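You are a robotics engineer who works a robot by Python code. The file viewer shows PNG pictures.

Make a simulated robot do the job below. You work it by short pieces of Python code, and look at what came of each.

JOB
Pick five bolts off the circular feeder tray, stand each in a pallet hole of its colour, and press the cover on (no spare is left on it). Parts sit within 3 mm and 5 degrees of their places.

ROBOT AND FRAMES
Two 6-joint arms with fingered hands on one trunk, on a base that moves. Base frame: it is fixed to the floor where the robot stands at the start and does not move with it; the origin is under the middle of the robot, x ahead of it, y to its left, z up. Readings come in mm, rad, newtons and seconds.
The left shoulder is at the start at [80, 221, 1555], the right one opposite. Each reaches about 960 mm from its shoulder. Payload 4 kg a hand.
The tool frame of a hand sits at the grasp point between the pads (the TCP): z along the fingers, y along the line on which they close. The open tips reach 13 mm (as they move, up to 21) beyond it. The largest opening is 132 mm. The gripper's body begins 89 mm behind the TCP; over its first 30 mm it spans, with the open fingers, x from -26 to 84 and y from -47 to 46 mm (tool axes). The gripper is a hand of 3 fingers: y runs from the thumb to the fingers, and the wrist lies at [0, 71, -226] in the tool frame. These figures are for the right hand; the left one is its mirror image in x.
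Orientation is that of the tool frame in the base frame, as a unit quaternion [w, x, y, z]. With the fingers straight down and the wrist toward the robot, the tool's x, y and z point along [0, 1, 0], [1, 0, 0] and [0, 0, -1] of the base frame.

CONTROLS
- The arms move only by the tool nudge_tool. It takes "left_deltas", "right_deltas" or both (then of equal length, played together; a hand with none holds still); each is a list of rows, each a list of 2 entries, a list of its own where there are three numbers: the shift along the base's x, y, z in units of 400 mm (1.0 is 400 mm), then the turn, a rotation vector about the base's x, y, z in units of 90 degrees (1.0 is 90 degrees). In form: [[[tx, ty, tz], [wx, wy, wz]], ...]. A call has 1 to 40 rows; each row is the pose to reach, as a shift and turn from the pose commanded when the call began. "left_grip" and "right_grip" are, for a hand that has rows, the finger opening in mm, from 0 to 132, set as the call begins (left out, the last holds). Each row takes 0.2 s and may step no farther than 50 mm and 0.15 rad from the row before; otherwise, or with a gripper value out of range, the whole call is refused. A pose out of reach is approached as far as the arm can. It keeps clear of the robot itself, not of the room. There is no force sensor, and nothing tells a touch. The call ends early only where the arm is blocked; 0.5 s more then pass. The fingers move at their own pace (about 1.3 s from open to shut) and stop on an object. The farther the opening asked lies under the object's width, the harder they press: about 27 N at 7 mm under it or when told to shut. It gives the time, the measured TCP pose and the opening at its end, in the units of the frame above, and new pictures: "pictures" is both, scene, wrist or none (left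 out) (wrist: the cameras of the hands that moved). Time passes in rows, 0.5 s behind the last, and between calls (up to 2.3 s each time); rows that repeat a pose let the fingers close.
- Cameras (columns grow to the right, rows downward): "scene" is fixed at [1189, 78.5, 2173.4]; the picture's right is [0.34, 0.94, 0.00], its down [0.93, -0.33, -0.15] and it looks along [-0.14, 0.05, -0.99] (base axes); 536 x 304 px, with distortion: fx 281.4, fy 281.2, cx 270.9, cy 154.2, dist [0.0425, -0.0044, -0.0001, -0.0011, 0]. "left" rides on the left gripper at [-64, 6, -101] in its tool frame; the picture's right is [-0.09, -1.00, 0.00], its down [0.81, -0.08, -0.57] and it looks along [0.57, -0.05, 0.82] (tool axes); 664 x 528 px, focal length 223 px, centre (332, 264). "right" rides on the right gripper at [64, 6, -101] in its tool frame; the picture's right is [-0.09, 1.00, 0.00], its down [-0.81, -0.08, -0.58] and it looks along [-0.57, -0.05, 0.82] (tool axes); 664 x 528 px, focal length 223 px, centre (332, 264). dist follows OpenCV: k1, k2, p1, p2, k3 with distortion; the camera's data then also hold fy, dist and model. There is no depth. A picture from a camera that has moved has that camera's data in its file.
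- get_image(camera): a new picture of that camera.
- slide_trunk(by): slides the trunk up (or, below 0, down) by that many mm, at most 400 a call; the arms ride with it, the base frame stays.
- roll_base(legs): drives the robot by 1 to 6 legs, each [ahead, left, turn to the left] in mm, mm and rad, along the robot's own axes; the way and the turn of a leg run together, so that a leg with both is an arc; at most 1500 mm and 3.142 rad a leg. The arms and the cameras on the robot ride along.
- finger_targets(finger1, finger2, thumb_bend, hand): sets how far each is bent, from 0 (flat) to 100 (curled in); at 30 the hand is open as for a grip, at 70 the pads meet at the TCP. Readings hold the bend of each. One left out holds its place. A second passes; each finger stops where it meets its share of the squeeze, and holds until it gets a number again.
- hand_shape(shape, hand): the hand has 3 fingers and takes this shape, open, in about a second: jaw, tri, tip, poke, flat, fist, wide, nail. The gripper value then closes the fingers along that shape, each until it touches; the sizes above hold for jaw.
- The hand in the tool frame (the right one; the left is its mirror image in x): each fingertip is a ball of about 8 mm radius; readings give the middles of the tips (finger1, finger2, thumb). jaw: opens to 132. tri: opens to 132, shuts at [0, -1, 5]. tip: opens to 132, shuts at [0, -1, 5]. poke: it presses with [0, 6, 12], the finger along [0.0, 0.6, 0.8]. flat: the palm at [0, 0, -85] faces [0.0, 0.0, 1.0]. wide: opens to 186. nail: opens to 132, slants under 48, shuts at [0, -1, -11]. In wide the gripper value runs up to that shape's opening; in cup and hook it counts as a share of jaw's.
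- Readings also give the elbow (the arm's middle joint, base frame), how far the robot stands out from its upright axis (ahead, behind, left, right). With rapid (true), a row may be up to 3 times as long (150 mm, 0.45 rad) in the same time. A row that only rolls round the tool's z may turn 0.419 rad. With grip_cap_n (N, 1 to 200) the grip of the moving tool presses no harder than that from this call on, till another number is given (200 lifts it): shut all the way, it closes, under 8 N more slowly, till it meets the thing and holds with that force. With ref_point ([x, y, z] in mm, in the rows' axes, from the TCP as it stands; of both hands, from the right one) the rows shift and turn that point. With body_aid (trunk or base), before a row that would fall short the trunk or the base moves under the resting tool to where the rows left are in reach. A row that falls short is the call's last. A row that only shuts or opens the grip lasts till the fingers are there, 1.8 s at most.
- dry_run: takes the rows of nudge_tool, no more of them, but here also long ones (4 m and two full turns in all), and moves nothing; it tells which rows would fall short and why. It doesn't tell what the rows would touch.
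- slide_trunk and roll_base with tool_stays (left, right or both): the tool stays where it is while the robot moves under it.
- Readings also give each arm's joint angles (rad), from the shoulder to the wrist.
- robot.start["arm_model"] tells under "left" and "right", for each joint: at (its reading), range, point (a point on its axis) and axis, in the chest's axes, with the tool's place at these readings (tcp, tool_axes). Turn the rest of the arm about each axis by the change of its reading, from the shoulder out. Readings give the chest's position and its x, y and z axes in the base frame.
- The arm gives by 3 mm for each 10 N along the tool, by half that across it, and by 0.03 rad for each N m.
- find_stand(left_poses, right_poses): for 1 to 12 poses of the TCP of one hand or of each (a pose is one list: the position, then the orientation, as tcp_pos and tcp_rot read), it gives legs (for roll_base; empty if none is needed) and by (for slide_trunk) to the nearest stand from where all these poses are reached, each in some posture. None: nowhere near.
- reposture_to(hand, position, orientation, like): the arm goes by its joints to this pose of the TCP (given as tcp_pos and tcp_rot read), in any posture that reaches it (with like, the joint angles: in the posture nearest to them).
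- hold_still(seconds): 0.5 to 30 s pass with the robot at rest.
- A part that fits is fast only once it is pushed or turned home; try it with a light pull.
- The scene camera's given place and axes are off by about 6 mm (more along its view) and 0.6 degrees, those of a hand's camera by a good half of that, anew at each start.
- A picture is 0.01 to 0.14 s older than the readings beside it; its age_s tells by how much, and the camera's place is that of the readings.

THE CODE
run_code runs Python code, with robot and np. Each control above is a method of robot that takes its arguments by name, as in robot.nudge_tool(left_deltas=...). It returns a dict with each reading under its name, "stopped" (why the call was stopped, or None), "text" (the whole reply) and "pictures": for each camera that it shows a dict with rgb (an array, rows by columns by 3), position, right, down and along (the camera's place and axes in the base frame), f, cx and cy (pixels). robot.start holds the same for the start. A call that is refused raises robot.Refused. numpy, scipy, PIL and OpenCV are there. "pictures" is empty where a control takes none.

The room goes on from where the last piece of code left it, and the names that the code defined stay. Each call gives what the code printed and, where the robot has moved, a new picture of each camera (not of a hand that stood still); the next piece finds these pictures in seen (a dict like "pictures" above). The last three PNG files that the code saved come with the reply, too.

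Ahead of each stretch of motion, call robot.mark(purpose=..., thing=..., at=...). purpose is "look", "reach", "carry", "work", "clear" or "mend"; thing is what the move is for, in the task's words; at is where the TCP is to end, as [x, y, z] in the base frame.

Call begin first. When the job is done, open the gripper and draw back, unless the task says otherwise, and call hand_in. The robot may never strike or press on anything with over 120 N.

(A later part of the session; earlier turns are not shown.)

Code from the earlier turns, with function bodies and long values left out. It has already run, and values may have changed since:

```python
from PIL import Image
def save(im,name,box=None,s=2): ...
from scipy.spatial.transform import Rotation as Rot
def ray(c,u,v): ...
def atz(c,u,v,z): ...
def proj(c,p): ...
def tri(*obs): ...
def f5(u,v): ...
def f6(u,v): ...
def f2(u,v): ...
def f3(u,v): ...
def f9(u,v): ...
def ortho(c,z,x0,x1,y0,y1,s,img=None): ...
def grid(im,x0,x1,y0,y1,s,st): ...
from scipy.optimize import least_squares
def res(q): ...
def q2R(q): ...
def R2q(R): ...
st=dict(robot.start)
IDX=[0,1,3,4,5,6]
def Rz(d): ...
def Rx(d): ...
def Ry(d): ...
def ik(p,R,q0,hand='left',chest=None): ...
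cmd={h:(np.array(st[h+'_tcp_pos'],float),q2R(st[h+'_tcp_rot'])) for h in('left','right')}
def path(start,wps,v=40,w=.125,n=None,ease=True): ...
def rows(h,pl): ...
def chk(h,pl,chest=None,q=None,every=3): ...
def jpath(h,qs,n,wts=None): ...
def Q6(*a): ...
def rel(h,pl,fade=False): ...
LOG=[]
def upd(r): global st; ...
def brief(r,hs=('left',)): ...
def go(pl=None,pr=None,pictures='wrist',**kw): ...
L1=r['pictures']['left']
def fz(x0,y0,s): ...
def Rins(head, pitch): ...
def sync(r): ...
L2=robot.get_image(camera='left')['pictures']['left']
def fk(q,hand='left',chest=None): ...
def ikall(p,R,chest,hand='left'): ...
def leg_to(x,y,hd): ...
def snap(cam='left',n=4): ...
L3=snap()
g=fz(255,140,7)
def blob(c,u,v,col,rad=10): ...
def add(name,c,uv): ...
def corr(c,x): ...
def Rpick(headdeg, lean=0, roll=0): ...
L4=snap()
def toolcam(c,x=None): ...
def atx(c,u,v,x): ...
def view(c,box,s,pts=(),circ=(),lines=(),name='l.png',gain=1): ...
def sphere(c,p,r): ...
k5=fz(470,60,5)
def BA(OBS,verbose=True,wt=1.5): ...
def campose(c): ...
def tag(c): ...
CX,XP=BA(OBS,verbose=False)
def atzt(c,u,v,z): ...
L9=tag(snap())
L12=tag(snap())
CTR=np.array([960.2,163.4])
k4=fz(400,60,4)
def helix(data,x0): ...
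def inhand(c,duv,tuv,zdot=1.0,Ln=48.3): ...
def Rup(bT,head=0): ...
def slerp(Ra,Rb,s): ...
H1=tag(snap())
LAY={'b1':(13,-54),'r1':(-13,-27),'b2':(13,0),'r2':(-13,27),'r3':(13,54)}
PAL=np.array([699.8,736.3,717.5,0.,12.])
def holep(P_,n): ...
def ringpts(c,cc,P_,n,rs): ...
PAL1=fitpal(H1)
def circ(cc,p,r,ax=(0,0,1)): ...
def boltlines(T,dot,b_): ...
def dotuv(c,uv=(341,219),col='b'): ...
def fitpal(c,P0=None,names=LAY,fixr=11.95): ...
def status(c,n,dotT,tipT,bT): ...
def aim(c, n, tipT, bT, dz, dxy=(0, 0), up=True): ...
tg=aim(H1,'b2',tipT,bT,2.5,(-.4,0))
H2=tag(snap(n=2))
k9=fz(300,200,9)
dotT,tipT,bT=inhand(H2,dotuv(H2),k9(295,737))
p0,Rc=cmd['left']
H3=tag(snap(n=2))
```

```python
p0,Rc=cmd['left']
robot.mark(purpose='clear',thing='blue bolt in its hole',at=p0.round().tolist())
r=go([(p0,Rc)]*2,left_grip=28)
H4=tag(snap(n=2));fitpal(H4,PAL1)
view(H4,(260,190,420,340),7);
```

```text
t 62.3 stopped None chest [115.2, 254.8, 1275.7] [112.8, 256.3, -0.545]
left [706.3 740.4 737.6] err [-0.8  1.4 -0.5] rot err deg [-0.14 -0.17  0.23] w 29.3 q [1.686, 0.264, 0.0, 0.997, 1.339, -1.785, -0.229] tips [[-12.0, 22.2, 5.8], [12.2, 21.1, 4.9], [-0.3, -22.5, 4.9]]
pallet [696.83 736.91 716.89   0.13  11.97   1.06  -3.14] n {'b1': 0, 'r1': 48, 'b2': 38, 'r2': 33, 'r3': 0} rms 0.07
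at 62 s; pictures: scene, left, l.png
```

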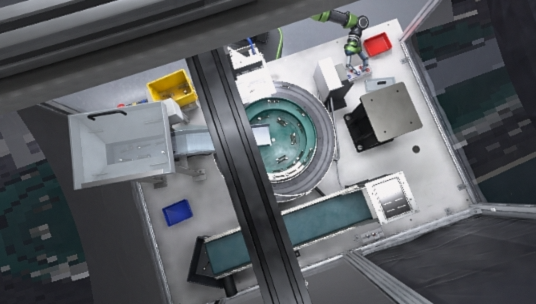

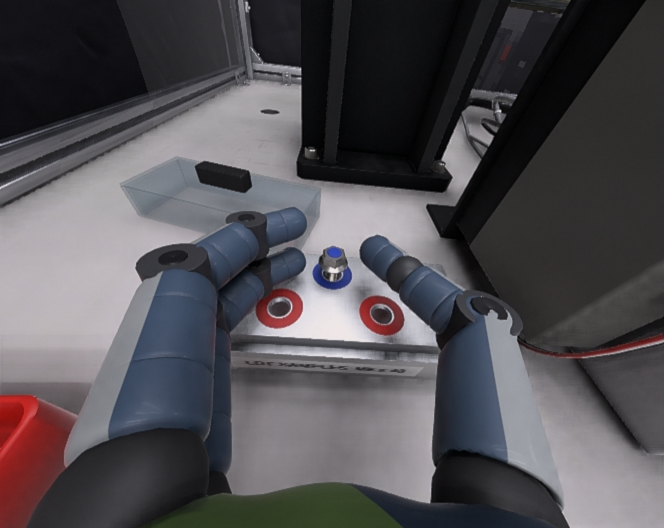

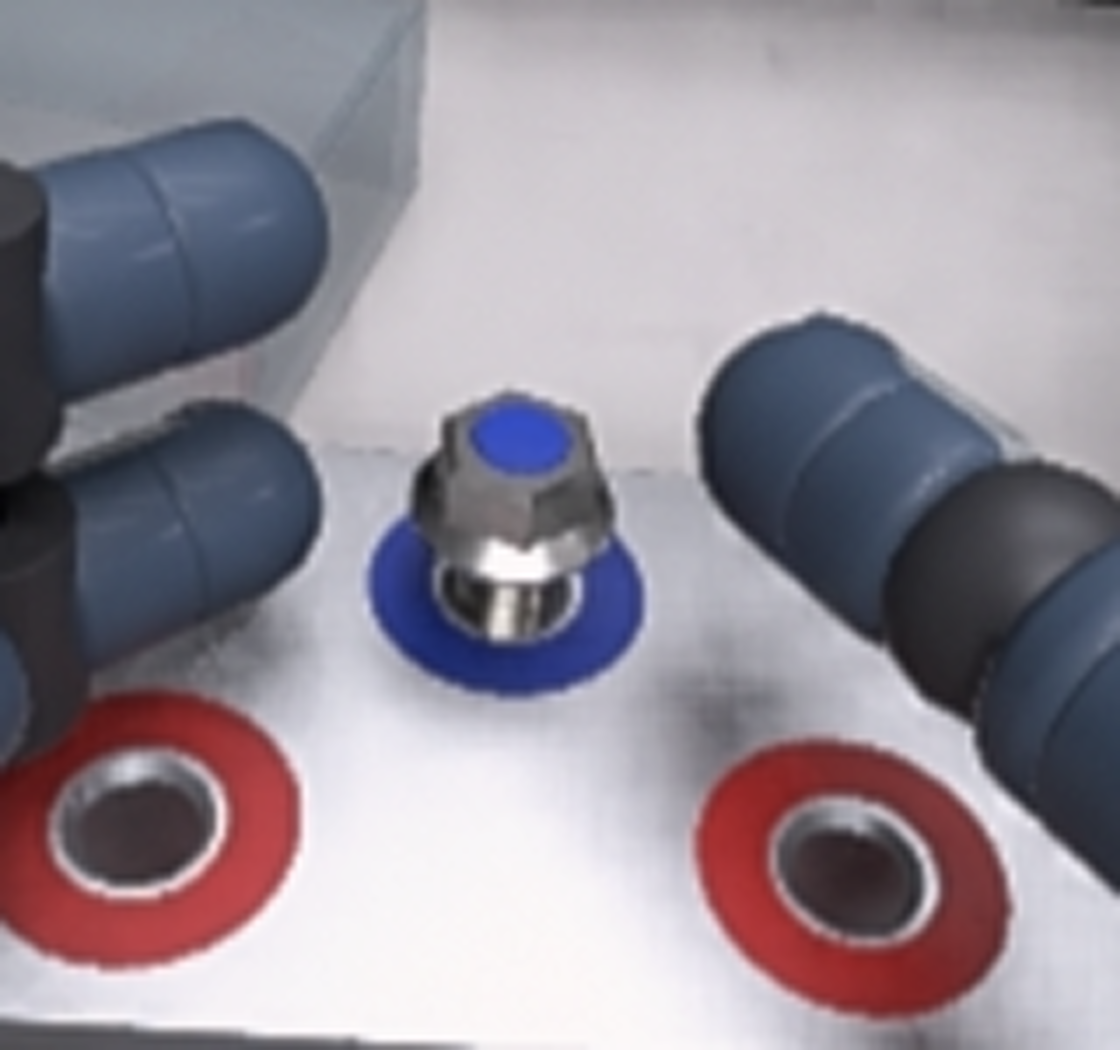

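```python
def headz(c,n,uv):
    h=holep(c['pal'],n);o,d=ray(c['cc'],*dotuv(c,uv,n[0]));t=((h-o)[:2]@d[:2])/(d[:2]@d[:2]);return (o+t*d-h).round(1)
print('head',headz(H4,'b2',(334,252)))
hd0=np.degrees(st['robot x, y, heading'][2]);cx,cy=st['chest position'][:2]
def ik1(p,R,chest):
    sh=np.array(chest[:3])+Rz(chest[3])@[74,218,0]; yaw=np.arctan2(p[1]-sh[1],p[0]-sh[0])-np.radians(chest[3])
    best=None
    for s in [(.5,-1.6,2),(-.5,-1.6,-2),(0,-1.9,0)]:
        q,e=ik(np.array(p,float),R,Q6(yaw,.8,1.0,*s),'left',chest)
        if best is None or e<best[1]-.01: best=(q,e)
        if e<.5: break
    return best
for n,p in [('B',(748,284,994)),('P1',(900,222,975)),('P2',(985,240,975))]:
    for cz in (1275,1400,1500,1585):
        s=''
        for hd_ in range(-180,180,15):
            q,e=ik1(p,Rpick(hd_),[cx,cy,cz,hd0]);s+=f'{hd_}:{"%.1f"%-q[5] if e<1 else "--"} '
        print(n,cz,s)
```

```text
head [ 0.   0.5 17.5]
B 1275 -180:-- -165:-- -150:-- -135:-- -120:-- -105:-- -90:-- -75:-- -60:-- -45:-- -30:-- -15:-- 0:-- 15:-- 30:2.0 45:1.9 60:1.9 75:-- 90:1.9 105:1.9 120:2.0 135:-- 150:-- 165:-- 
B 1400 -180:-- -165:-- -150:-- -135:-- -120:-- -105:-- -90:-- -75:-- -60:-- -45:-- -30:-- -15:-- 0:2.0 15:1.8 30:1.7 45:1.6 60:1.6 75:-- 90:1.6 105:1.6 120:1.7 135:1.8 150:2.0 165:-- 
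B 1500 -180:-- -165:-- -150:-- -135:-- -120:-- -105:-- -90:-- -75:-- -60:-- -45:-- -30:-- -15:1.9 0:1.8 15:1.6 30:1.5 45:1.4 60:1.3 75:-- 90:1.3 105:1.4 120:1.5 135:1.6 150:1.7 165:-1.9 
B 1585 -180:-1.9 -165:2.0 -150:-- -135:-- -120:-- -105:-- -90:-- -75:-- -60:-- -45:2.0 -30:1.9 -15:1.7 0:1.6 15:1.4 30:1.3 45:1.1 60:1.0 75:-- 90:1.0 105:1.1 120:1.3 135:1.4 150:1.6 165:-1.7 
P1 1275 -180:-- -165:-- -150:-- -135:-- -120:-- -105:-- -90:-- -75:-- -60:-- -45:-- -30:-- -15:2.0 0:1.9 15:1.8 30:1.7 45:1.6 60:1.6 75:-- 90:1.6 105:1.6 120:1.7 135:1.8 150:1.9 165:-- 
P1 1400 -180:-1.9 -165:2.0 -150:-- -135:-- -120:-- -105:-- -90:-- -75:-- -60:-- -45:2.0 -30:1.9 -15:1.8 0:1.7 15:1.5 30:1.4 45:1.3 60:1.3 75:-- 90:1.3 105:1.4 120:1.5 135:1.6 150:1.7 165:-1.8 
P1 1500 -180:-- -165:-- -150:-- -135:-- -120:-- -105:-- -90:-- -75:-- -60:-- -45:-- -30:1.6 -15:1.5 0:1.4 15:1.3 30:1.2 45:1.1 60:1.0 75:-- 90:1.0 105:1.1 120:1.2 135:1.3 150:-1.5 165:-1.6 
P1 1585 -180:-- -165:-- -150:-- -135:-- -120:-- -105:-- -90:-- -75:-- -60:-- -45:-- -30:-- -15:-- 0:-- 15:1.0 30:0.9 45:0.8 60:0.8 75:-- 90:0.8 105:0.9 120:1.0 135:-1.1 150:-- 165:-- 
P2 1275 -180:-- -165:-- -150:-- -135:-- -120:-- -105:-- -90:-- -75:-- -60:-- -45:-- -30:-- -15:-1.7 0:1.7 15:1.6 30:1.5 45:1.4 60:1.4 75:-- 90:1.4 105:1.4 120:1.5 135:1.6 150:1.6 165:1.7 
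P2 1400 -180:-- -165:-- -150:-- -135:-- -120:-- -105:-- -90:-- -75:-- -60:-- -45:-- -30:-- -15:-- 0:-- 15:1.3 30:1.2 45:1.2 60:1.1 75:-- 90:1.1 105:1.1 120:1.2 135:1.3 150:-- 165:-- 
P2 1500 -180:-- -165:-- -150:-- -135:-- -120:-- -105:-- -90:-- -75:-- -60:-- -45:-- -30:-- -15:-- 0:-- 15:-- 30:-- 45:0.8 60:0.8 75:-- 90:0.8 105:0.8 120:-- 135:-- 150:-- 165:-- 
P2 1585 -180:-- -165:-- -150:-- -135:-- -120:-- -105:-- -90:-- -75:-- -60:-- -45:-- -30:-- -15:-- 0:-- 15:-- 30:-- 45:-- 60:-- 75:-- 90:-- 105:-- 120:-- 135:-- 150:-- 165:--
at 62 s; pictures: none, as the robot has not moved
```

```python
cc3,cc4,cc9,cc12,cc1=[corr(c,CX) for c in (L3,L4,L9,L12,L1)]
print('P1b dot',tri((cc3,*g(908,521)),(cc4,*k5(441,663)),(cc9,*k4(605,455)),(cc12,*k4(625,612))))
print('P1a tip',tri((cc3,*g(841,522)),(cc4,*k5(322,657)),(cc9,*k4(513,457)),(cc12,*k4(525,603))))
print('P1a head',tri((cc3,*g(823,722)),(cc4,*k5(184,930)),(cc9,*k4(425,682)),(cc12,*k4(410,827))))
print('P1b tip',tri((cc3,*g(881,712)),(cc9,*k4(458,680))))
print('chute c',tri((cc3,*g(1152,878)),(cc9,*k4(822,870)),(cc12,*k4(803,1060))),XP['chute'])
BOX=[((630,505,680),(860,625,866)),((605,100,1030),(785,246,1050)),((490,60,930),(625,250,1105)),((535,20,680),(590,72,2000)),((475,-400,0),(1400,1060,683)),((870,585,680),(1120,800,992)),((560,1015,680),(1400,1070,2000)),((538,826,680),(645,965,722)),((665,660,680),(735,815,718))]
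def sd(p):
    p=np.atleast_2d(p);ds=[]
    for lo,hi in BOX: ds.append(np.linalg.norm(np.maximum(np.maximum(np.array(lo)-p,p-np.array(hi)),0),axis=1))
    r_=np.linalg.norm(p[:,:2]-CTR,axis=1)
    ds.append(np.hypot(np.maximum(r_-271,0),np.maximum(p[:,2]-np.where(r_<176,962,986),0)))
    ds.append(np.hypot(np.maximum(np.abs(r_-178.5)-2.5,0),np.maximum(p[:,2]-1029,0)))
    ds=np.array(ds);return ds.min(0),ds.argmin(0)
def clear(h,pl,chest=None,q=None,every=2):
    q=np.array(st[h+'_joint angles']) if q is None else q;sx=-1 if h=='left' else 1
    for i,(p,R) in enumerate(pl):
        q,e=ik(p,R,q,h,chest);pts=fk(q,h,chest)[2];s=np.linspace(0,1,8)[:,None]
        arm=np.vstack([pts[2]*(1-s)+pts[3]*s,pts[3]*(1-s)+pts[5]*s,pts[5]*(1-s)+(p+R@[0,0,-150])*s])
        hp=np.array([[sx*x,y,z] for x in(-26,84) for y in(-47,46) for z in(-89,-119)]+[[x,y,z] for x in(-24,24) for y,z in((60,-55),(28,13),(-62,-55),(-28,13))])@R.T+p
        da,ia=sd(arm);dh,ih=sd(hp)
        if i%every==0 or i==len(pl)-1 or e>2: print(i,p.round(),q[IDX],round(e,1),'arm',round(da.min()-50),ia[da.argmin()],'hand',round(dh.min()),ih[dh.argmin()])
    return q
p0,Rc=cmd['left'];Rg=Rpick(35)
pl=path(cmd['left'],[(p0+[-8,0,45],Rc),([705,700,900],slerp(Rc,Rg,.15)),([770,540,1040],slerp(Rc,Rg,.55)),([868,300,1075],slerp(Rc,Rg,.92)),([896,228,1022],Rg)],v=40,w=.12)
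clear('left',pl)
print(robot.dry_run(left_deltas=rows('left',pl))['text'])
```

```text
P1b dot (array([918.3, 237. , 968.7]), [0.0, 0.6, 0.5, 0.6])
P1a tip (array([908.3, 245.2, 963.8]), [0.2, 0.7, 0.2, 0.6])
P1a head (array([875.4, 219.3, 973.6]), [0.3, 0.7, 0.4, 0.7])
P1b tip (array([882.6, 206.7, 965.2]), [0.2, 0.2])
chute c (array([ 903.5,  157. , 1006. ]), [1.2, 0.4, 0.9]) [ 987.43  147.03 1010.73]
0 [703. 739. 753.] [ 1.68  0.25  1.07  1.34 -1.79 -0.17] 0.0 arm 37 7 hand 9 8
2 [700. 733. 823.] [ 1.67  0.16  1.43  1.38 -1.82  0.16] 0.0 arm 79 0 hand 45 0
4 [705. 703. 895.] [ 1.61  0.09  1.79  1.36 -1.81  0.57] 0.0 arm 78 0 hand 33 0
6 [718. 660. 956.] [ 1.48  0.11  2.07  1.27 -1.79  1.04] 0.0 arm 127 0 hand 65 0
8 [ 744.  600. 1009.] [ 1.27  0.22  2.23  1.11 -1.82  1.51] 0.0 arm 180 0 hand 98 5
10 [ 771.  537. 1041.] [ 1.04  0.36  2.26  0.94 -1.9   1.89] 0.0 arm 149 0 hand 97 5
12 [ 800.  468. 1057.] [ 0.82  0.48  2.19  0.78 -1.94  2.14] 0.0 arm 124 0 hand 68 9
14 [ 830.  393. 1069.] [ 0.63  0.61  2.04  0.64 -1.96  2.34] 0.0 arm 119 2 hand 59 10
16 [ 860.  321. 1075.] [ 0.48  0.74  1.83  0.55 -1.93  2.5 ] 0.0 arm 81 2 hand 34 10
18 [ 884.  258. 1053.] [ 0.38  0.8   1.62  0.49 -1.83  2.58] 0.0 arm 48 2 hand 25 10
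20 [ 896.  228. 1022.] [ 0.34  0.81  1.5   0.46 -1.74  2.6 ] 0.0 arm 34 2 hand 47 9
every row is in reach
left fingertips at the last pose, as now bent (base frame): [[891.0, 254.0, 1018.0], [871.0, 240.0, 1017.0], [907.0, 210.0, 1019.0]]
at 62 s; pictures: scene
```

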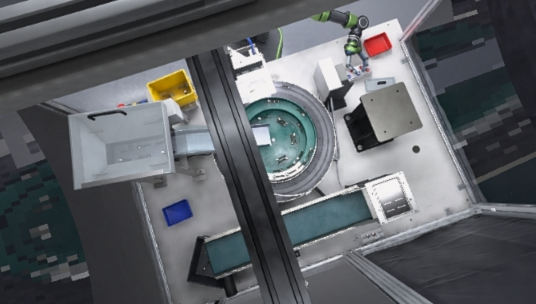

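```python
Rg=Rpick(38)
pl=path(cmd['left'],[(p0+[-8,0,45],Rc),([705,705,900],slerp(Rc,Rg,.15)),([770,540,1040],slerp(Rc,Rg,.55)),([868,300,1072],slerp(Rc,Rg,.92)),([893,227,1015],Rg)],v=40,w=.12)
robot.mark(purpose='reach',thing='blue bolt of the near pair in the feeder',at=[893,227,1015])
r=go(pl)
M1=tag(snap());print(M1['tcp']-cmd['left'][0]);view(M1,(250,140,430,320),7,gain=1.3);
```

```text
t 67.6 stopped None chest [116.6, 253.2, 1277.0] [112.8, 256.3, -0.545]
left [ 890.5  229.1 1013.8] err [-2.5  2.1 -1.2] rot err deg [-0.    0.   -0.08] w 29.6 q [0.335, 0.763, 0.0, 1.574, 0.436, -1.745, 2.649] tips [[-12.0, 22.2, 5.8], [12.2, 21.1, 4.9], [-0.3, -22.5, 4.9]]
[-2.5   1.54 -0.9 ]
at 68 s; pictures: scene, left, l.png
```

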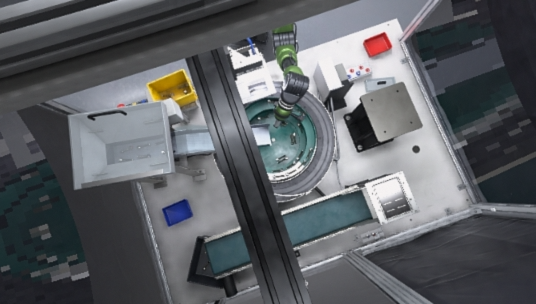

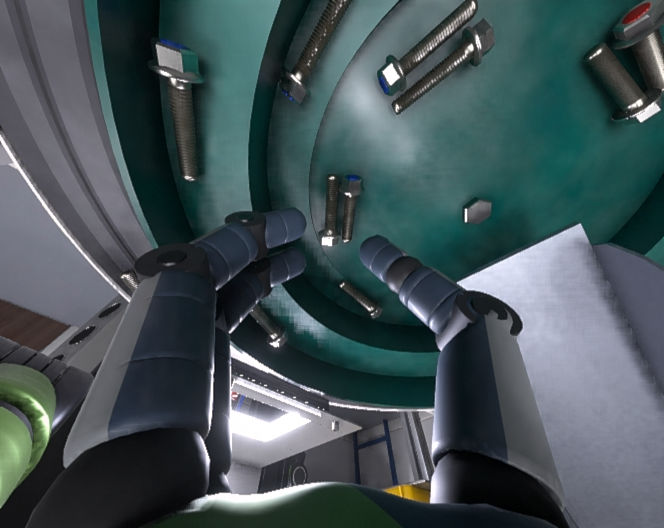

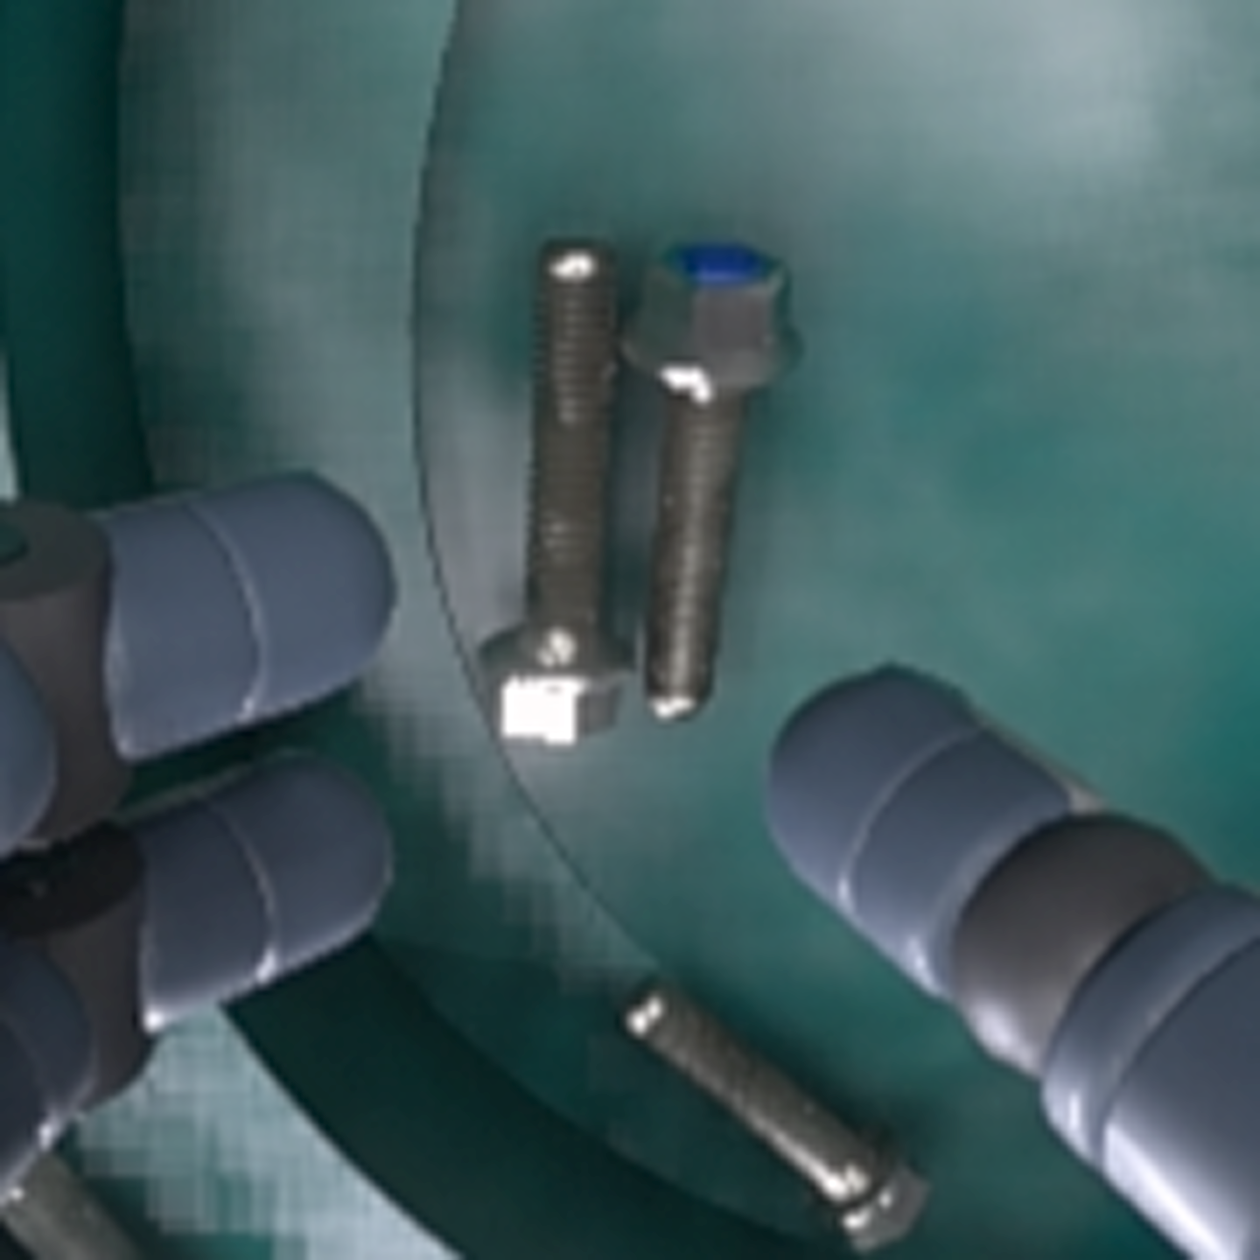

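```python
m7=fz(250,140,7);cM=corr(M1,CX)
bd=tri((cc3,*g(908,521)),(cc9,*k4(605,455)),(cc12,*k4(625,612)),(cM,*m7(720,263)));print('P1b dot',bd)
at_=tri((cc3,*g(841,522)),(cc4,*k5(322,657)),(cc9,*k4(513,457)),(cc12,*k4(525,603)),(cM,*m7(574,264)));print('P1a tip',at_)
zz=bd[0][2]
P1b=(atz(cM,*m7(720,263),zz),atz(cM,*m7(679,697),zz-4.6));P1a=(atz(cM,*m7(553,722),zz),atz(cM,*m7(576,268),zz-4.6))
for n,(a_,b_) in(('b',P1b),('a',P1a)): print(n,a_,b_,np.linalg.norm(a_-b_),np.degrees(np.arctan2(*(a_-b_)[1::-1])),np.linalg.norm((a_+b_)[:2]/2-CTR))
print('flange w',np.linalg.norm(atz(cM,*m7(622,345),zz-.8)-atz(cM,*m7(803,352),zz-.8)))
print('chute',atz(cM,582,224,1010.7),atz(cM,468,276,1006))
def ringline(cc,r_,z_,t0=60,t1=200):
    t=np.radians(np.linspace(t0,t1,60));return proj(cc,np.stack([CTR[0]+r_*np.cos(t),CTR[1]+r_*np.sin(t),z_(np.degrees(t))],1))
view(M1,(60,0,664,420),2.3,gain=1.3,lines=[ringline(cM,110,lambda t:0*t+960),ringline(cM,138,lambda t:1000.8-8.4*(t-120)/90)]);
view(M1,(260,0,520,130),5,gain=1.4,name='l2.png');
```

```text
P1b dot (array([918.2, 237.1, 968.6]), [0.2, 0.3, 0.6, 0.3])
P1a tip (array([908.2, 245.5, 964.2]), [0.3, 0.7, 0.2, 0.6, 0.3])
b [917.89 237.08 968.6 ] [882.97 206.35 964.  ] 46.747014946092044 41.35089143549817 83.5053950655761
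a [873.23 215.92 968.6 ] [907.9  245.33 964.  ] 45.690997472326345 -139.6975257844986 96.78838625876499
flange w 16.782828271523975
chute [ 986.46  147.13 1010.7 ] [ 930.98  152.07 1006.  ]
at 68 s; pictures: l.png, l2.png
```

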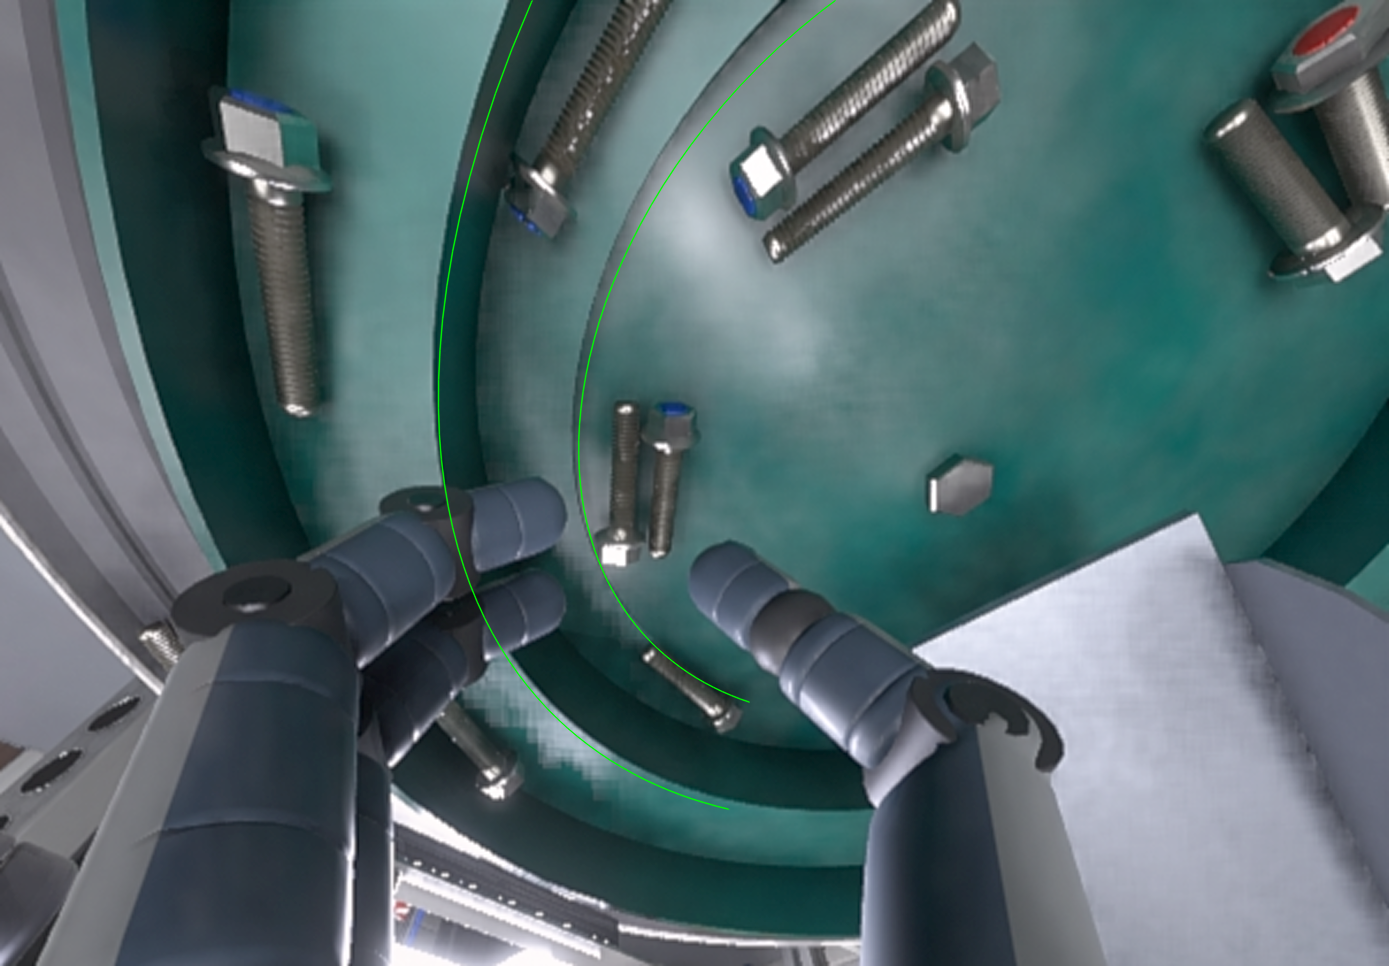

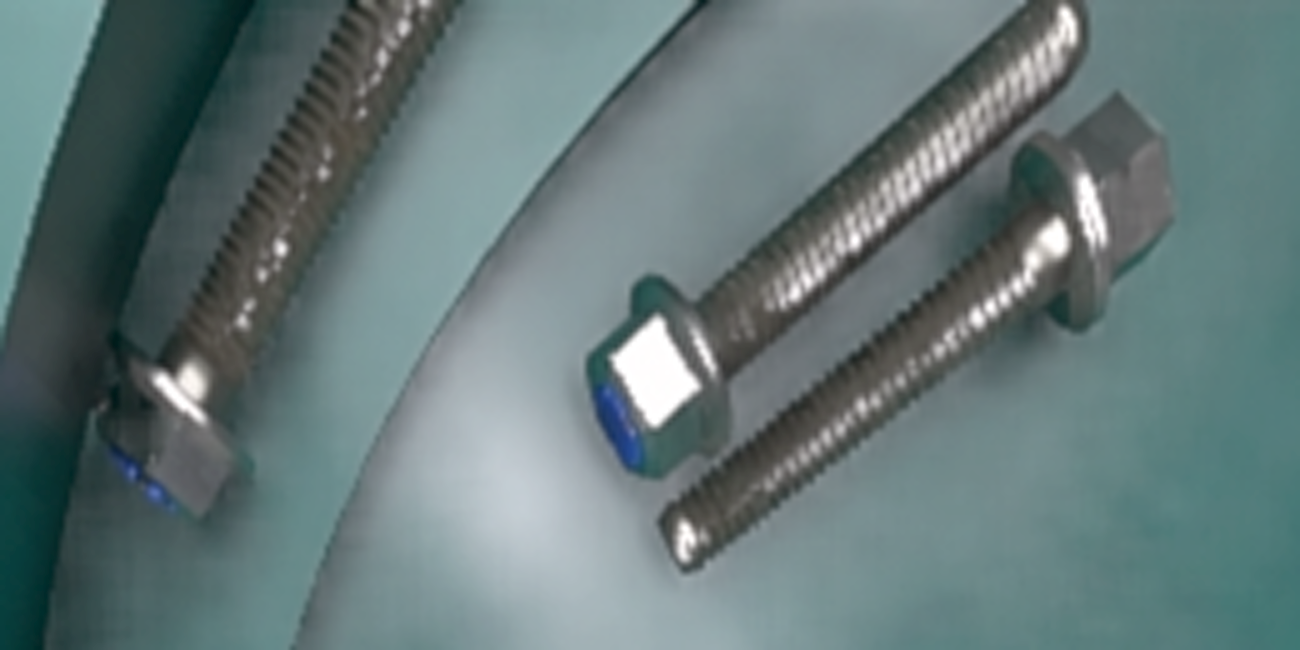

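```python
from scipy.ndimage import gaussian_filter
def hp(im):
    g_=im.astype(float);g_=np.log(g_[...,1]+5)-.5*np.log(g_[...,0]+20);return gaussian_filter(g_,1.2)-gaussian_filter(g_,6)
def sweep(cs,x,y,zs=np.arange(950,982,1.),w=16):
    out=[]
    for z_ in zs:
        ims=[hp(ortho(c_,z_,x-w-8,x+w+8,y-w-8,y+w+8,1.))[8:-8,8:-8] for c_ in cs];ims=[(i-i.mean())/i.std() for i in ims]
        out.append(np.mean([(ims[i]*ims[j]).mean() for i in range(len(ims)) for j in range(i)]))
    return zs[np.argmax(out)],round(max(out),2)
for x,y in [(935,205),(945,225),(970,205),(1000,190),(1010,210),(915,180),(1020,160),(990,175)]:
    print((x,y),round(np.hypot(x-960,y-163)),sweep([cM,cc9,cc4],x,y),sweep([cM,cc3],x,y),sweep([cc12,cc3,cc9],x,y))
Image.fromarray(np.hstack([view(M1,(455,185,505,235),12,gain=1.5,name=None),view(L12,(614,225,664,275),12,gain=1.5,name=None)])).save('l.png')
```

```text
(935, 205) 49 (np.float64(968.0), np.float64(0.81)) (np.float64(954.0), np.float64(0.72)) (np.float64(966.0), np.float64(0.79))
(945, 225) 64 (np.float64(967.0), np.float64(0.66)) (np.float64(963.0), np.float64(0.5)) (np.float64(962.0), np.float64(0.74))
(970, 205) 43 (np.float64(953.0), np.float64(0.49)) (np.float64(963.0), np.float64(0.75)) (np.float64(952.0), np.float64(0.35))
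code50:7: RuntimeWarning: invalid value encountered in divide
  ims=[hp(ortho(c_,z_,x-w-8,x+w+8,y-w-8,y+w+8,1.))[8:-8,8:-8] for c_ in cs];ims=[(i-i.mean())/i.std() for i in ims]
(1000, 190) 48 (np.float64(969.0), np.float64(0.47)) (np.float64(966.0), np.float64(0.74)) (np.float64(966.0), np.float64(0.62))
(1010, 210) 69 (np.float64(958.0), np.float64(0.25)) (np.float64(958.0), np.float64(0.32)) (np.float64(955.0), np.float64(0.38))
(915, 180) 48 (np.float64(978.0), np.float64(0.47)) (np.float64(956.0), np.float64(0.15)) (np.float64(966.0), np.float64(0.74))
(1020, 160) 60 (np.float64(950.0), np.float64(nan)) (np.float64(960.0), np.float64(0.83)) (np.float64(950.0), np.float64(nan))
(990, 175) 32 (np.float64(978.0), np.float64(0.31)) (np.float64(968.0), np.float64(0.82)) (np.float64(976.0), np.float64(0.47))
at 68 s; pictures: l.png
```

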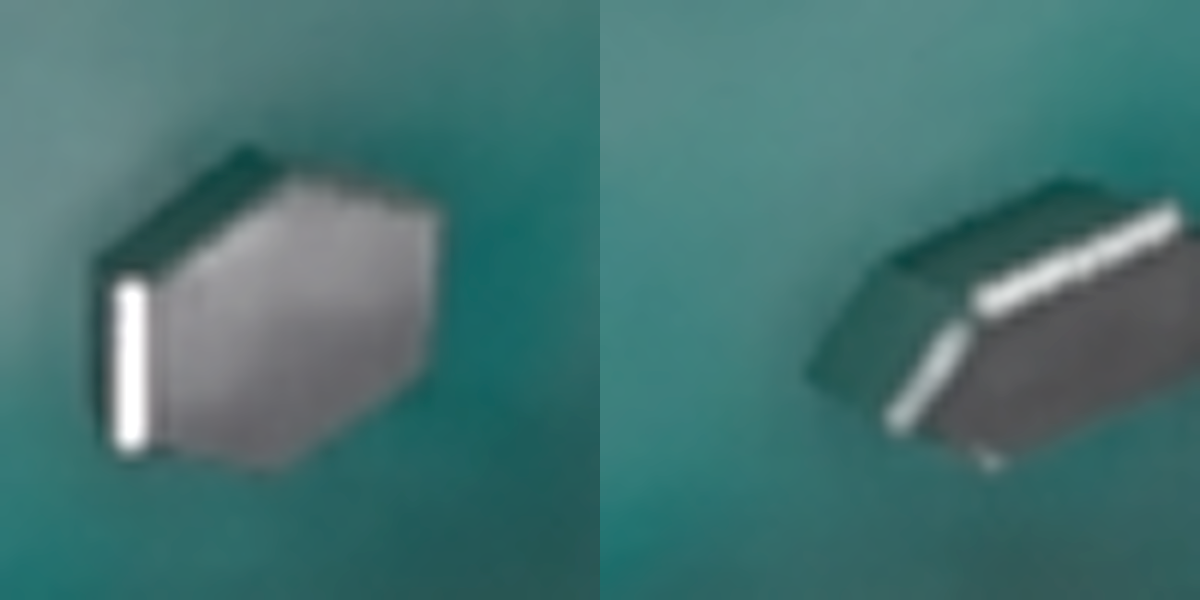

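```python
u_=np.array([np.cos(np.radians(41)),np.sin(np.radians(41)),0]);n_=np.array([u_[1],-u_[0],0])
ax0=np.array([918.1,237.1,0])-27*u_+[0,0,966.1]
Rs=Rpick(41,0,15);print(Rs@[0,1,0],Rs@[0,0,1])
if (Rs@[0,1,0])[2]<0: Rs=Rpick(41,0,-15);print('flip',Rs@[0,1,0])
TH=np.array([0,-12.5,1.6]);bias=np.array([-2.5,1.8,-1.0])
ball=ax0-5*n_+[0,0,10.8+6]
tg=(ball-Rs@TH-bias,Rs)
pl=path(cmd['left'],[tg],n=5)
endb=ax0+26*n_-5*u_+[0,0,12]
clear('left',pl+[(tg[0]-[0,0,8],Rs),(endb-Rs@TH,Rs)],every=1)
print(robot.dry_run(left_deltas=rows('left',pl+[(tg[0]-[0,0,8],Rs),(endb-Rs@TH,Rs)]))['text'][:200])
```

```text
[-0.63  0.73 -0.26] [ 0.17 -0.2  -0.97]
flip [-0.63  0.73  0.26]
0 [ 893.  227. 1012.] [ 0.33  0.79  1.51  0.41 -1.74  2.64] 0.0 arm 28 2 hand 36 9
1 [ 892.  228. 1005.] [ 0.31  0.81  1.46  0.36 -1.76  2.65] 0.0 arm 23 2 hand 28 9
2 [890. 229. 997.] [ 0.29  0.83  1.39  0.3  -1.78  2.65] 0.0 arm 15 2 hand 17 9
3 [890. 230. 992.] [ 0.28  0.85  1.34  0.26 -1.79  2.66] 0.0 arm 10 2 hand 10 9
4 [889. 230. 989.] [ 0.27  0.86  1.31  0.24 -1.8   2.66] 0.0 arm 8 2 hand 7 9
5 [889. 230. 981.] [ 0.27  0.85  1.31  0.24 -1.78  2.65] 0.0 arm 8 2 hand 0 9
6 [903. 205. 983.] [ 0.24  0.91  1.2   0.23 -1.72  2.67] 0.0 arm -4 2 hand 1 9
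every row is in reach
left fingertips at the last pose, as now bent (base frame): [[895.0, 231.0, 984.0], [877.0, 216.0, 984.0], [915.0, 190.0, 974.0]]
at 68 s; pictures: scene
```

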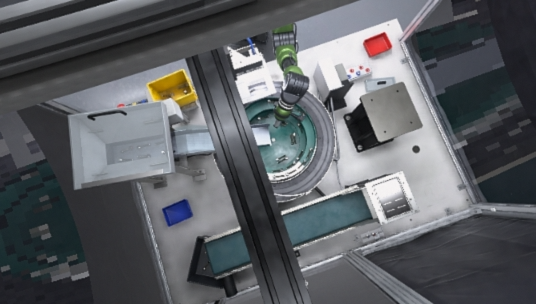

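```python
ims=[view(L1,(325,310,425,410),6,gain=1.3,name=None),view(L3,(245,320,345,420),6,gain=1.3,name=None),view(L2,(500,255,600,355),6,gain=1.3,name=None)]
Image.fromarray(np.hstack(ims)).save('l.png')
view(L4,(210,380,410,520),6,gain=1.3,name='l2.png')
S2=robot.get_image(camera='scene')['pictures']['scene']
pts=fk(np.array(st['left_joint angles']))[2]
view(S2,(220,10,340,150),8,pts=proj(S2,np.array([pts[3],pts[4],pts[5],pts[6]])),name='s.png');print([p.round() for p in pts])
```

```text
[array([ 293.,  401., 1381.]), array([ 293.,  401., 1278.]), array([ 369.,  385., 1196.]), array([ 574.,  342., 1033.]), array([ 676.,  320., 1082.]), array([ 840.,  285., 1244.]), array([ 868.,  249., 1190.])]
at 68 s; pictures: l.png, l2.png, s.png
```

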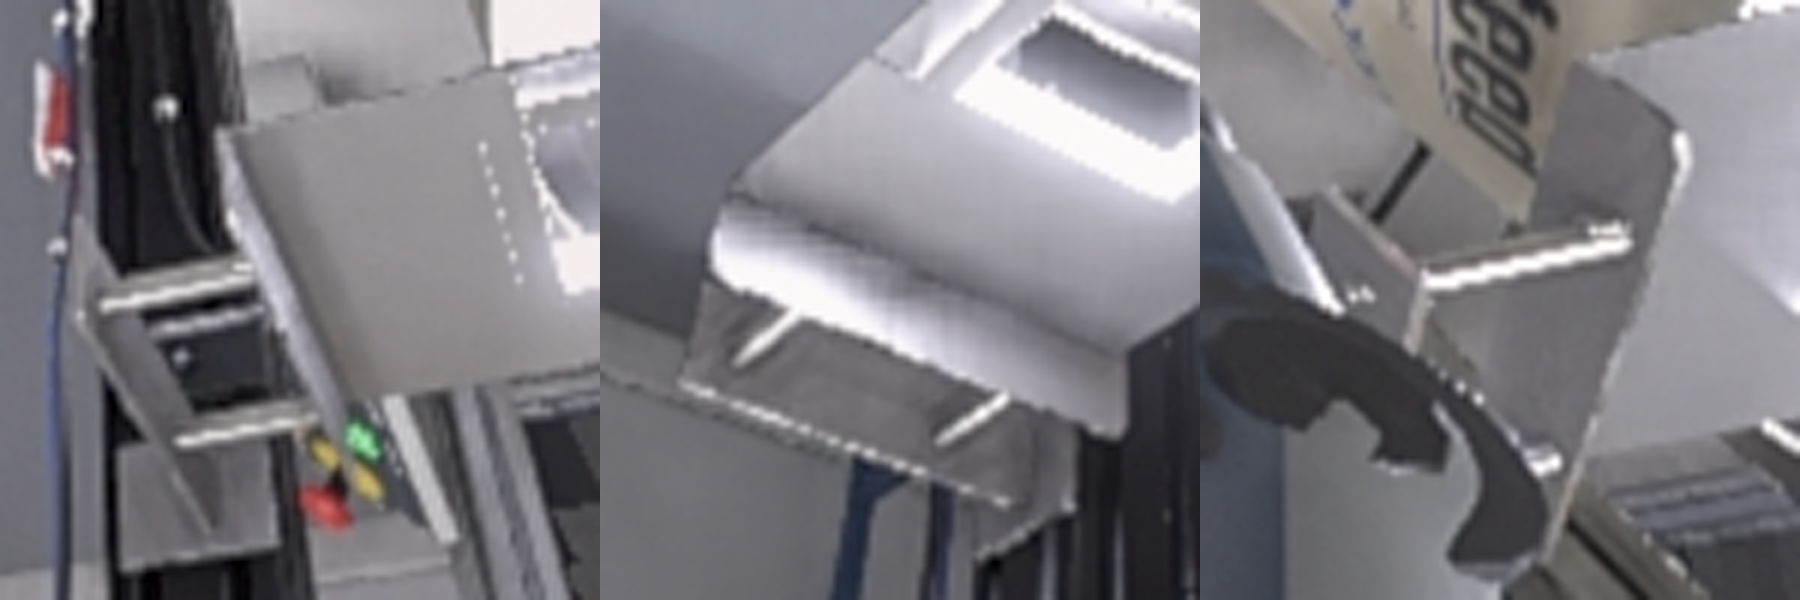

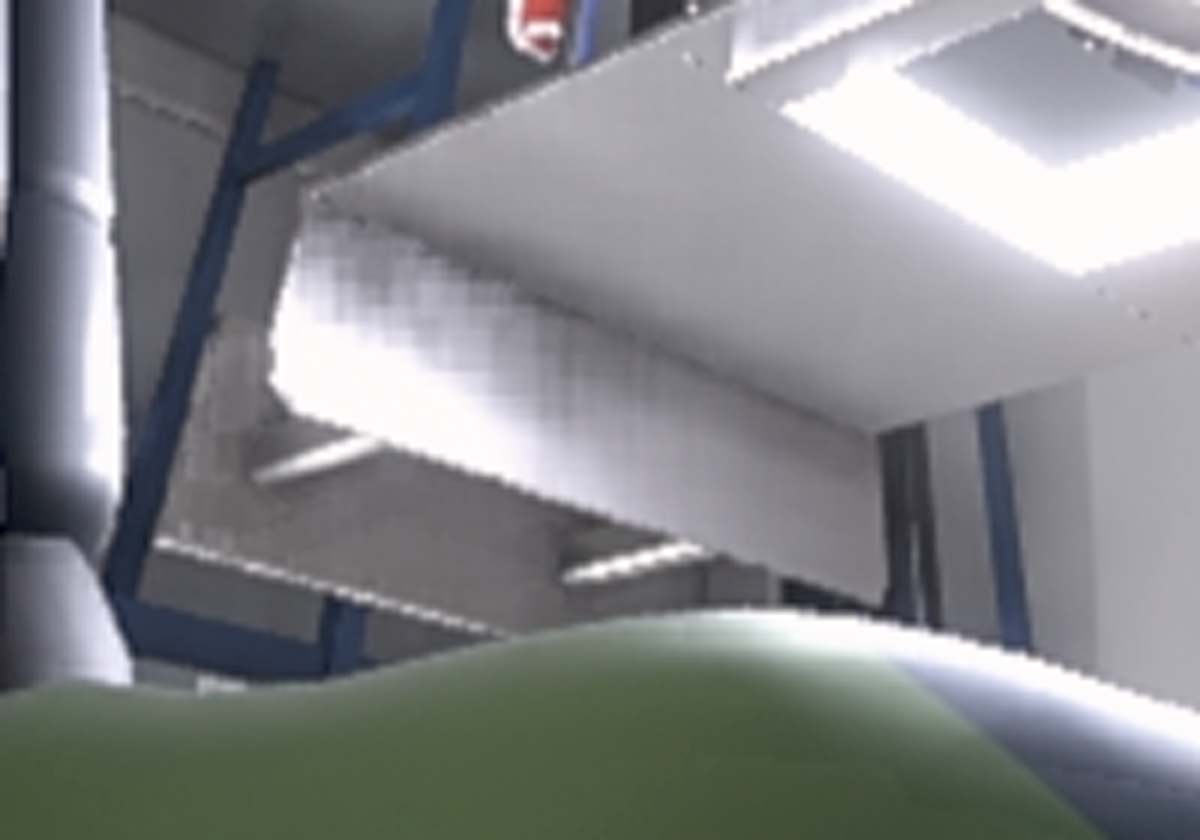

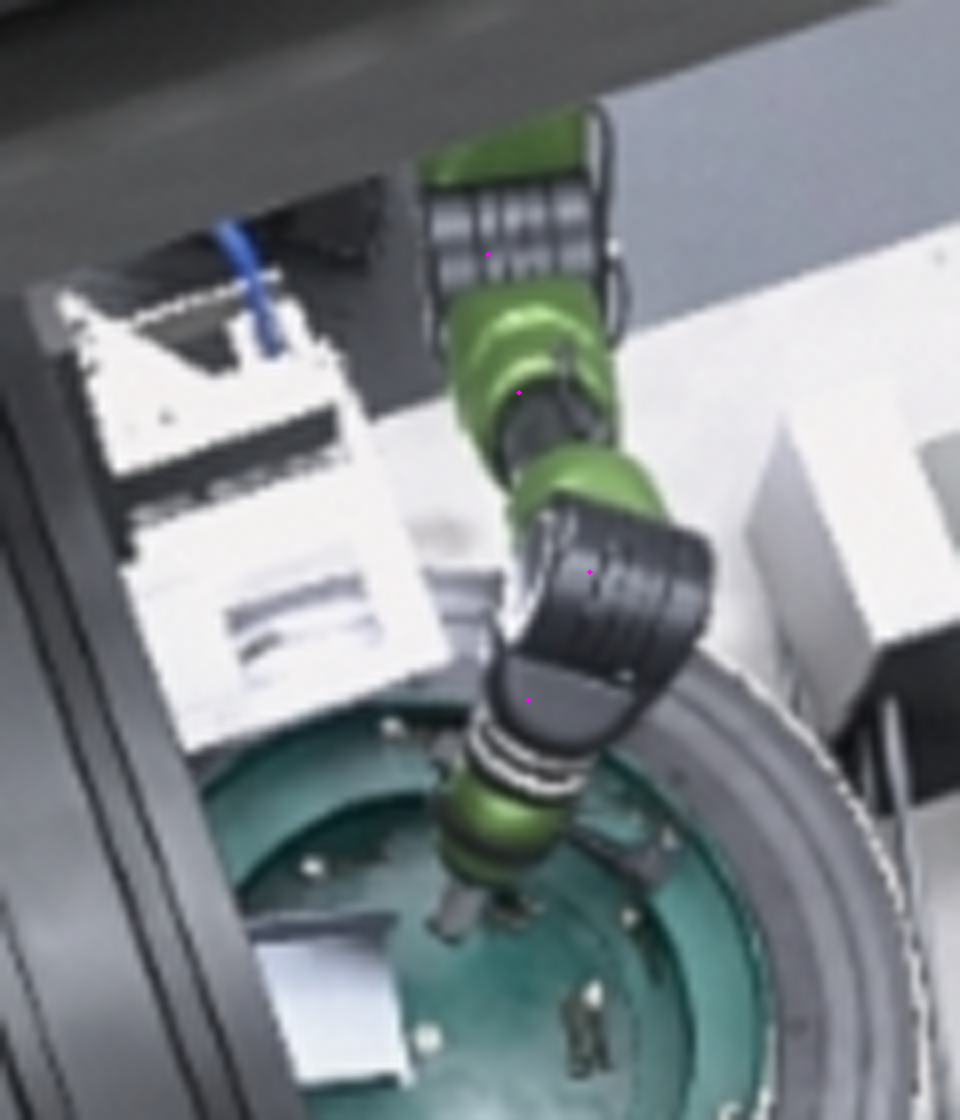

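```python
cc2=corr(L2,CX)
print('upright top',tri((cc4,*fz(210,380,6)(278,390)),(cc3,*fz(245,320,6)(112,278)),(cc2,*fz(500,255,6)(488,150))))
print('rear top',tri((cc1,*fz(325,310,6)(80,315)),(cc3,*fz(245,320,6)(82,382)),(cc2,*fz(500,255,6)(222,268))))
BOX[2]=((590,100,1030),(615,246,1082));BOX.append(((530,60,990),(600,240,1090)))
seq=[(tg[0]-[0,0,8],Rs),(endb-Rs@TH,Rs),(np.array([917,212,972.]),Rpick(22))]
for cz in (1277,1335): clear('left',seq,chest=[cx,cy,cz,hd0],every=1)
print(ik(np.array([712,684,738.]),Rins(-8,11),Q6(1.6,.3,1,1.3,-1.7,-.3),'left',[cx,cy,1335,hd0]))
```

```text
upright top (array([ 611.7,  236.2, 1061.2]), [0.8, 1.1, 0.5])
rear top (array([ 562.8,  219.6, 1066.7]), [2.1, 1.9, 3.4])
0 [889. 230. 981.] [ 0.27  0.86  1.3   0.24 -1.78  2.65] 0.0 arm 14 2 hand 0 10
1 [903. 205. 983.] [ 0.24  0.92  1.19  0.23 -1.72  2.67] 0.0 arm 6 2 hand 1 10
2 [917. 212. 972.] [ 0.34  0.82  1.3   0.57 -1.67  2.35] 0.0 arm 37 2 hand 0 10
0 [889. 230. 981.] [ 0.27  0.78  1.25  0.24 -1.66  2.63] 0.0 arm 23 2 hand 0 10
1 [903. 205. 983.] [ 0.24  0.85  1.14  0.22 -1.61  2.64] 0.0 arm 22 2 hand 1 10
2 [917. 212. 972.] [ 0.34  0.76  1.24  0.56 -1.57  2.29] 0.0 arm 42 2 hand 0 10
(array([ 1.61,  0.37,  0.  ,  0.63,  1.26, -1.77, -0.51]), np.float64(2.602760170724165e-13))
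at 68 s; pictures: none, as the robot has not moved
```

```python
robot.mark(purpose='reach',thing='blue bolt of the near pair in the feeder',at=[890,228,988])
r=robot.slide_trunk(by=50,tool_stays='left');upd(r);LOG.append(r);cmd['right']=(cmd['right'][0]+[0,0,50],cmd['right'][1]);brief(r)
Rs=Rpick(30,0,-15);TH=np.array([0,-13.5,1.6])
ball=ax0-5*n_+[0,0,10.8+6]
tg=(ball-Rs@TH-bias,Rs)
pl=path(cmd['left'],[tg],n=5)
clear('left',pl+[(endb-Rs@TH,Rs)],every=5)
r=go(pl,left_grip=10)
M2=tag(snap());print(M2['tcp']-cmd['left'][0]);view(M2,(250,150,430,330),7,gain=1.4);
```

```text
t 69.0 stopped None chest [117.5, 253.5, 1325.1] [112.8, 256.3, -0.545]
left [ 890.1  229.6 1013.5] err [-2.9  2.6 -1.5] rot err deg [-0.    0.   -0.08] w 29.6 q [0.335, 0.688, 0.0, 1.552, 0.431, -1.658, 2.609] tips [[-12.0, 22.2, 5.8], [12.2, 21.1, 4.9], [-0.3, -22.5, 4.9]]
0 [ 893.  228. 1012.] [ 0.33  0.72  1.48  0.41 -1.65  2.59] 0.0 arm 38 2 hand 36 10
5 [905. 207. 983.] [ 0.25  0.85  1.15  0.3  -1.68  2.47] 0.0 arm 19 2 hand 1 10
t 70.6 stopped None chest [117.7, 253.3, 1325.1] [112.8, 256.3, -0.545]
left [888.4 234.9 988.6] err [-2.2  2.6 -0.3] rot err deg [-0.04 -0.33 -0.11] w 8.6 q [0.281, 0.778, 0.0, 1.328, 0.311, -1.772, 2.47] tips [[-12.1, 13.3, 5.2], [11.7, 13.1, 6.1], [-0.3, -13.8, 3.5]]
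[-1.43  2.67 -0.45]
at 71 s; pictures: scene, right, left, l.png
```

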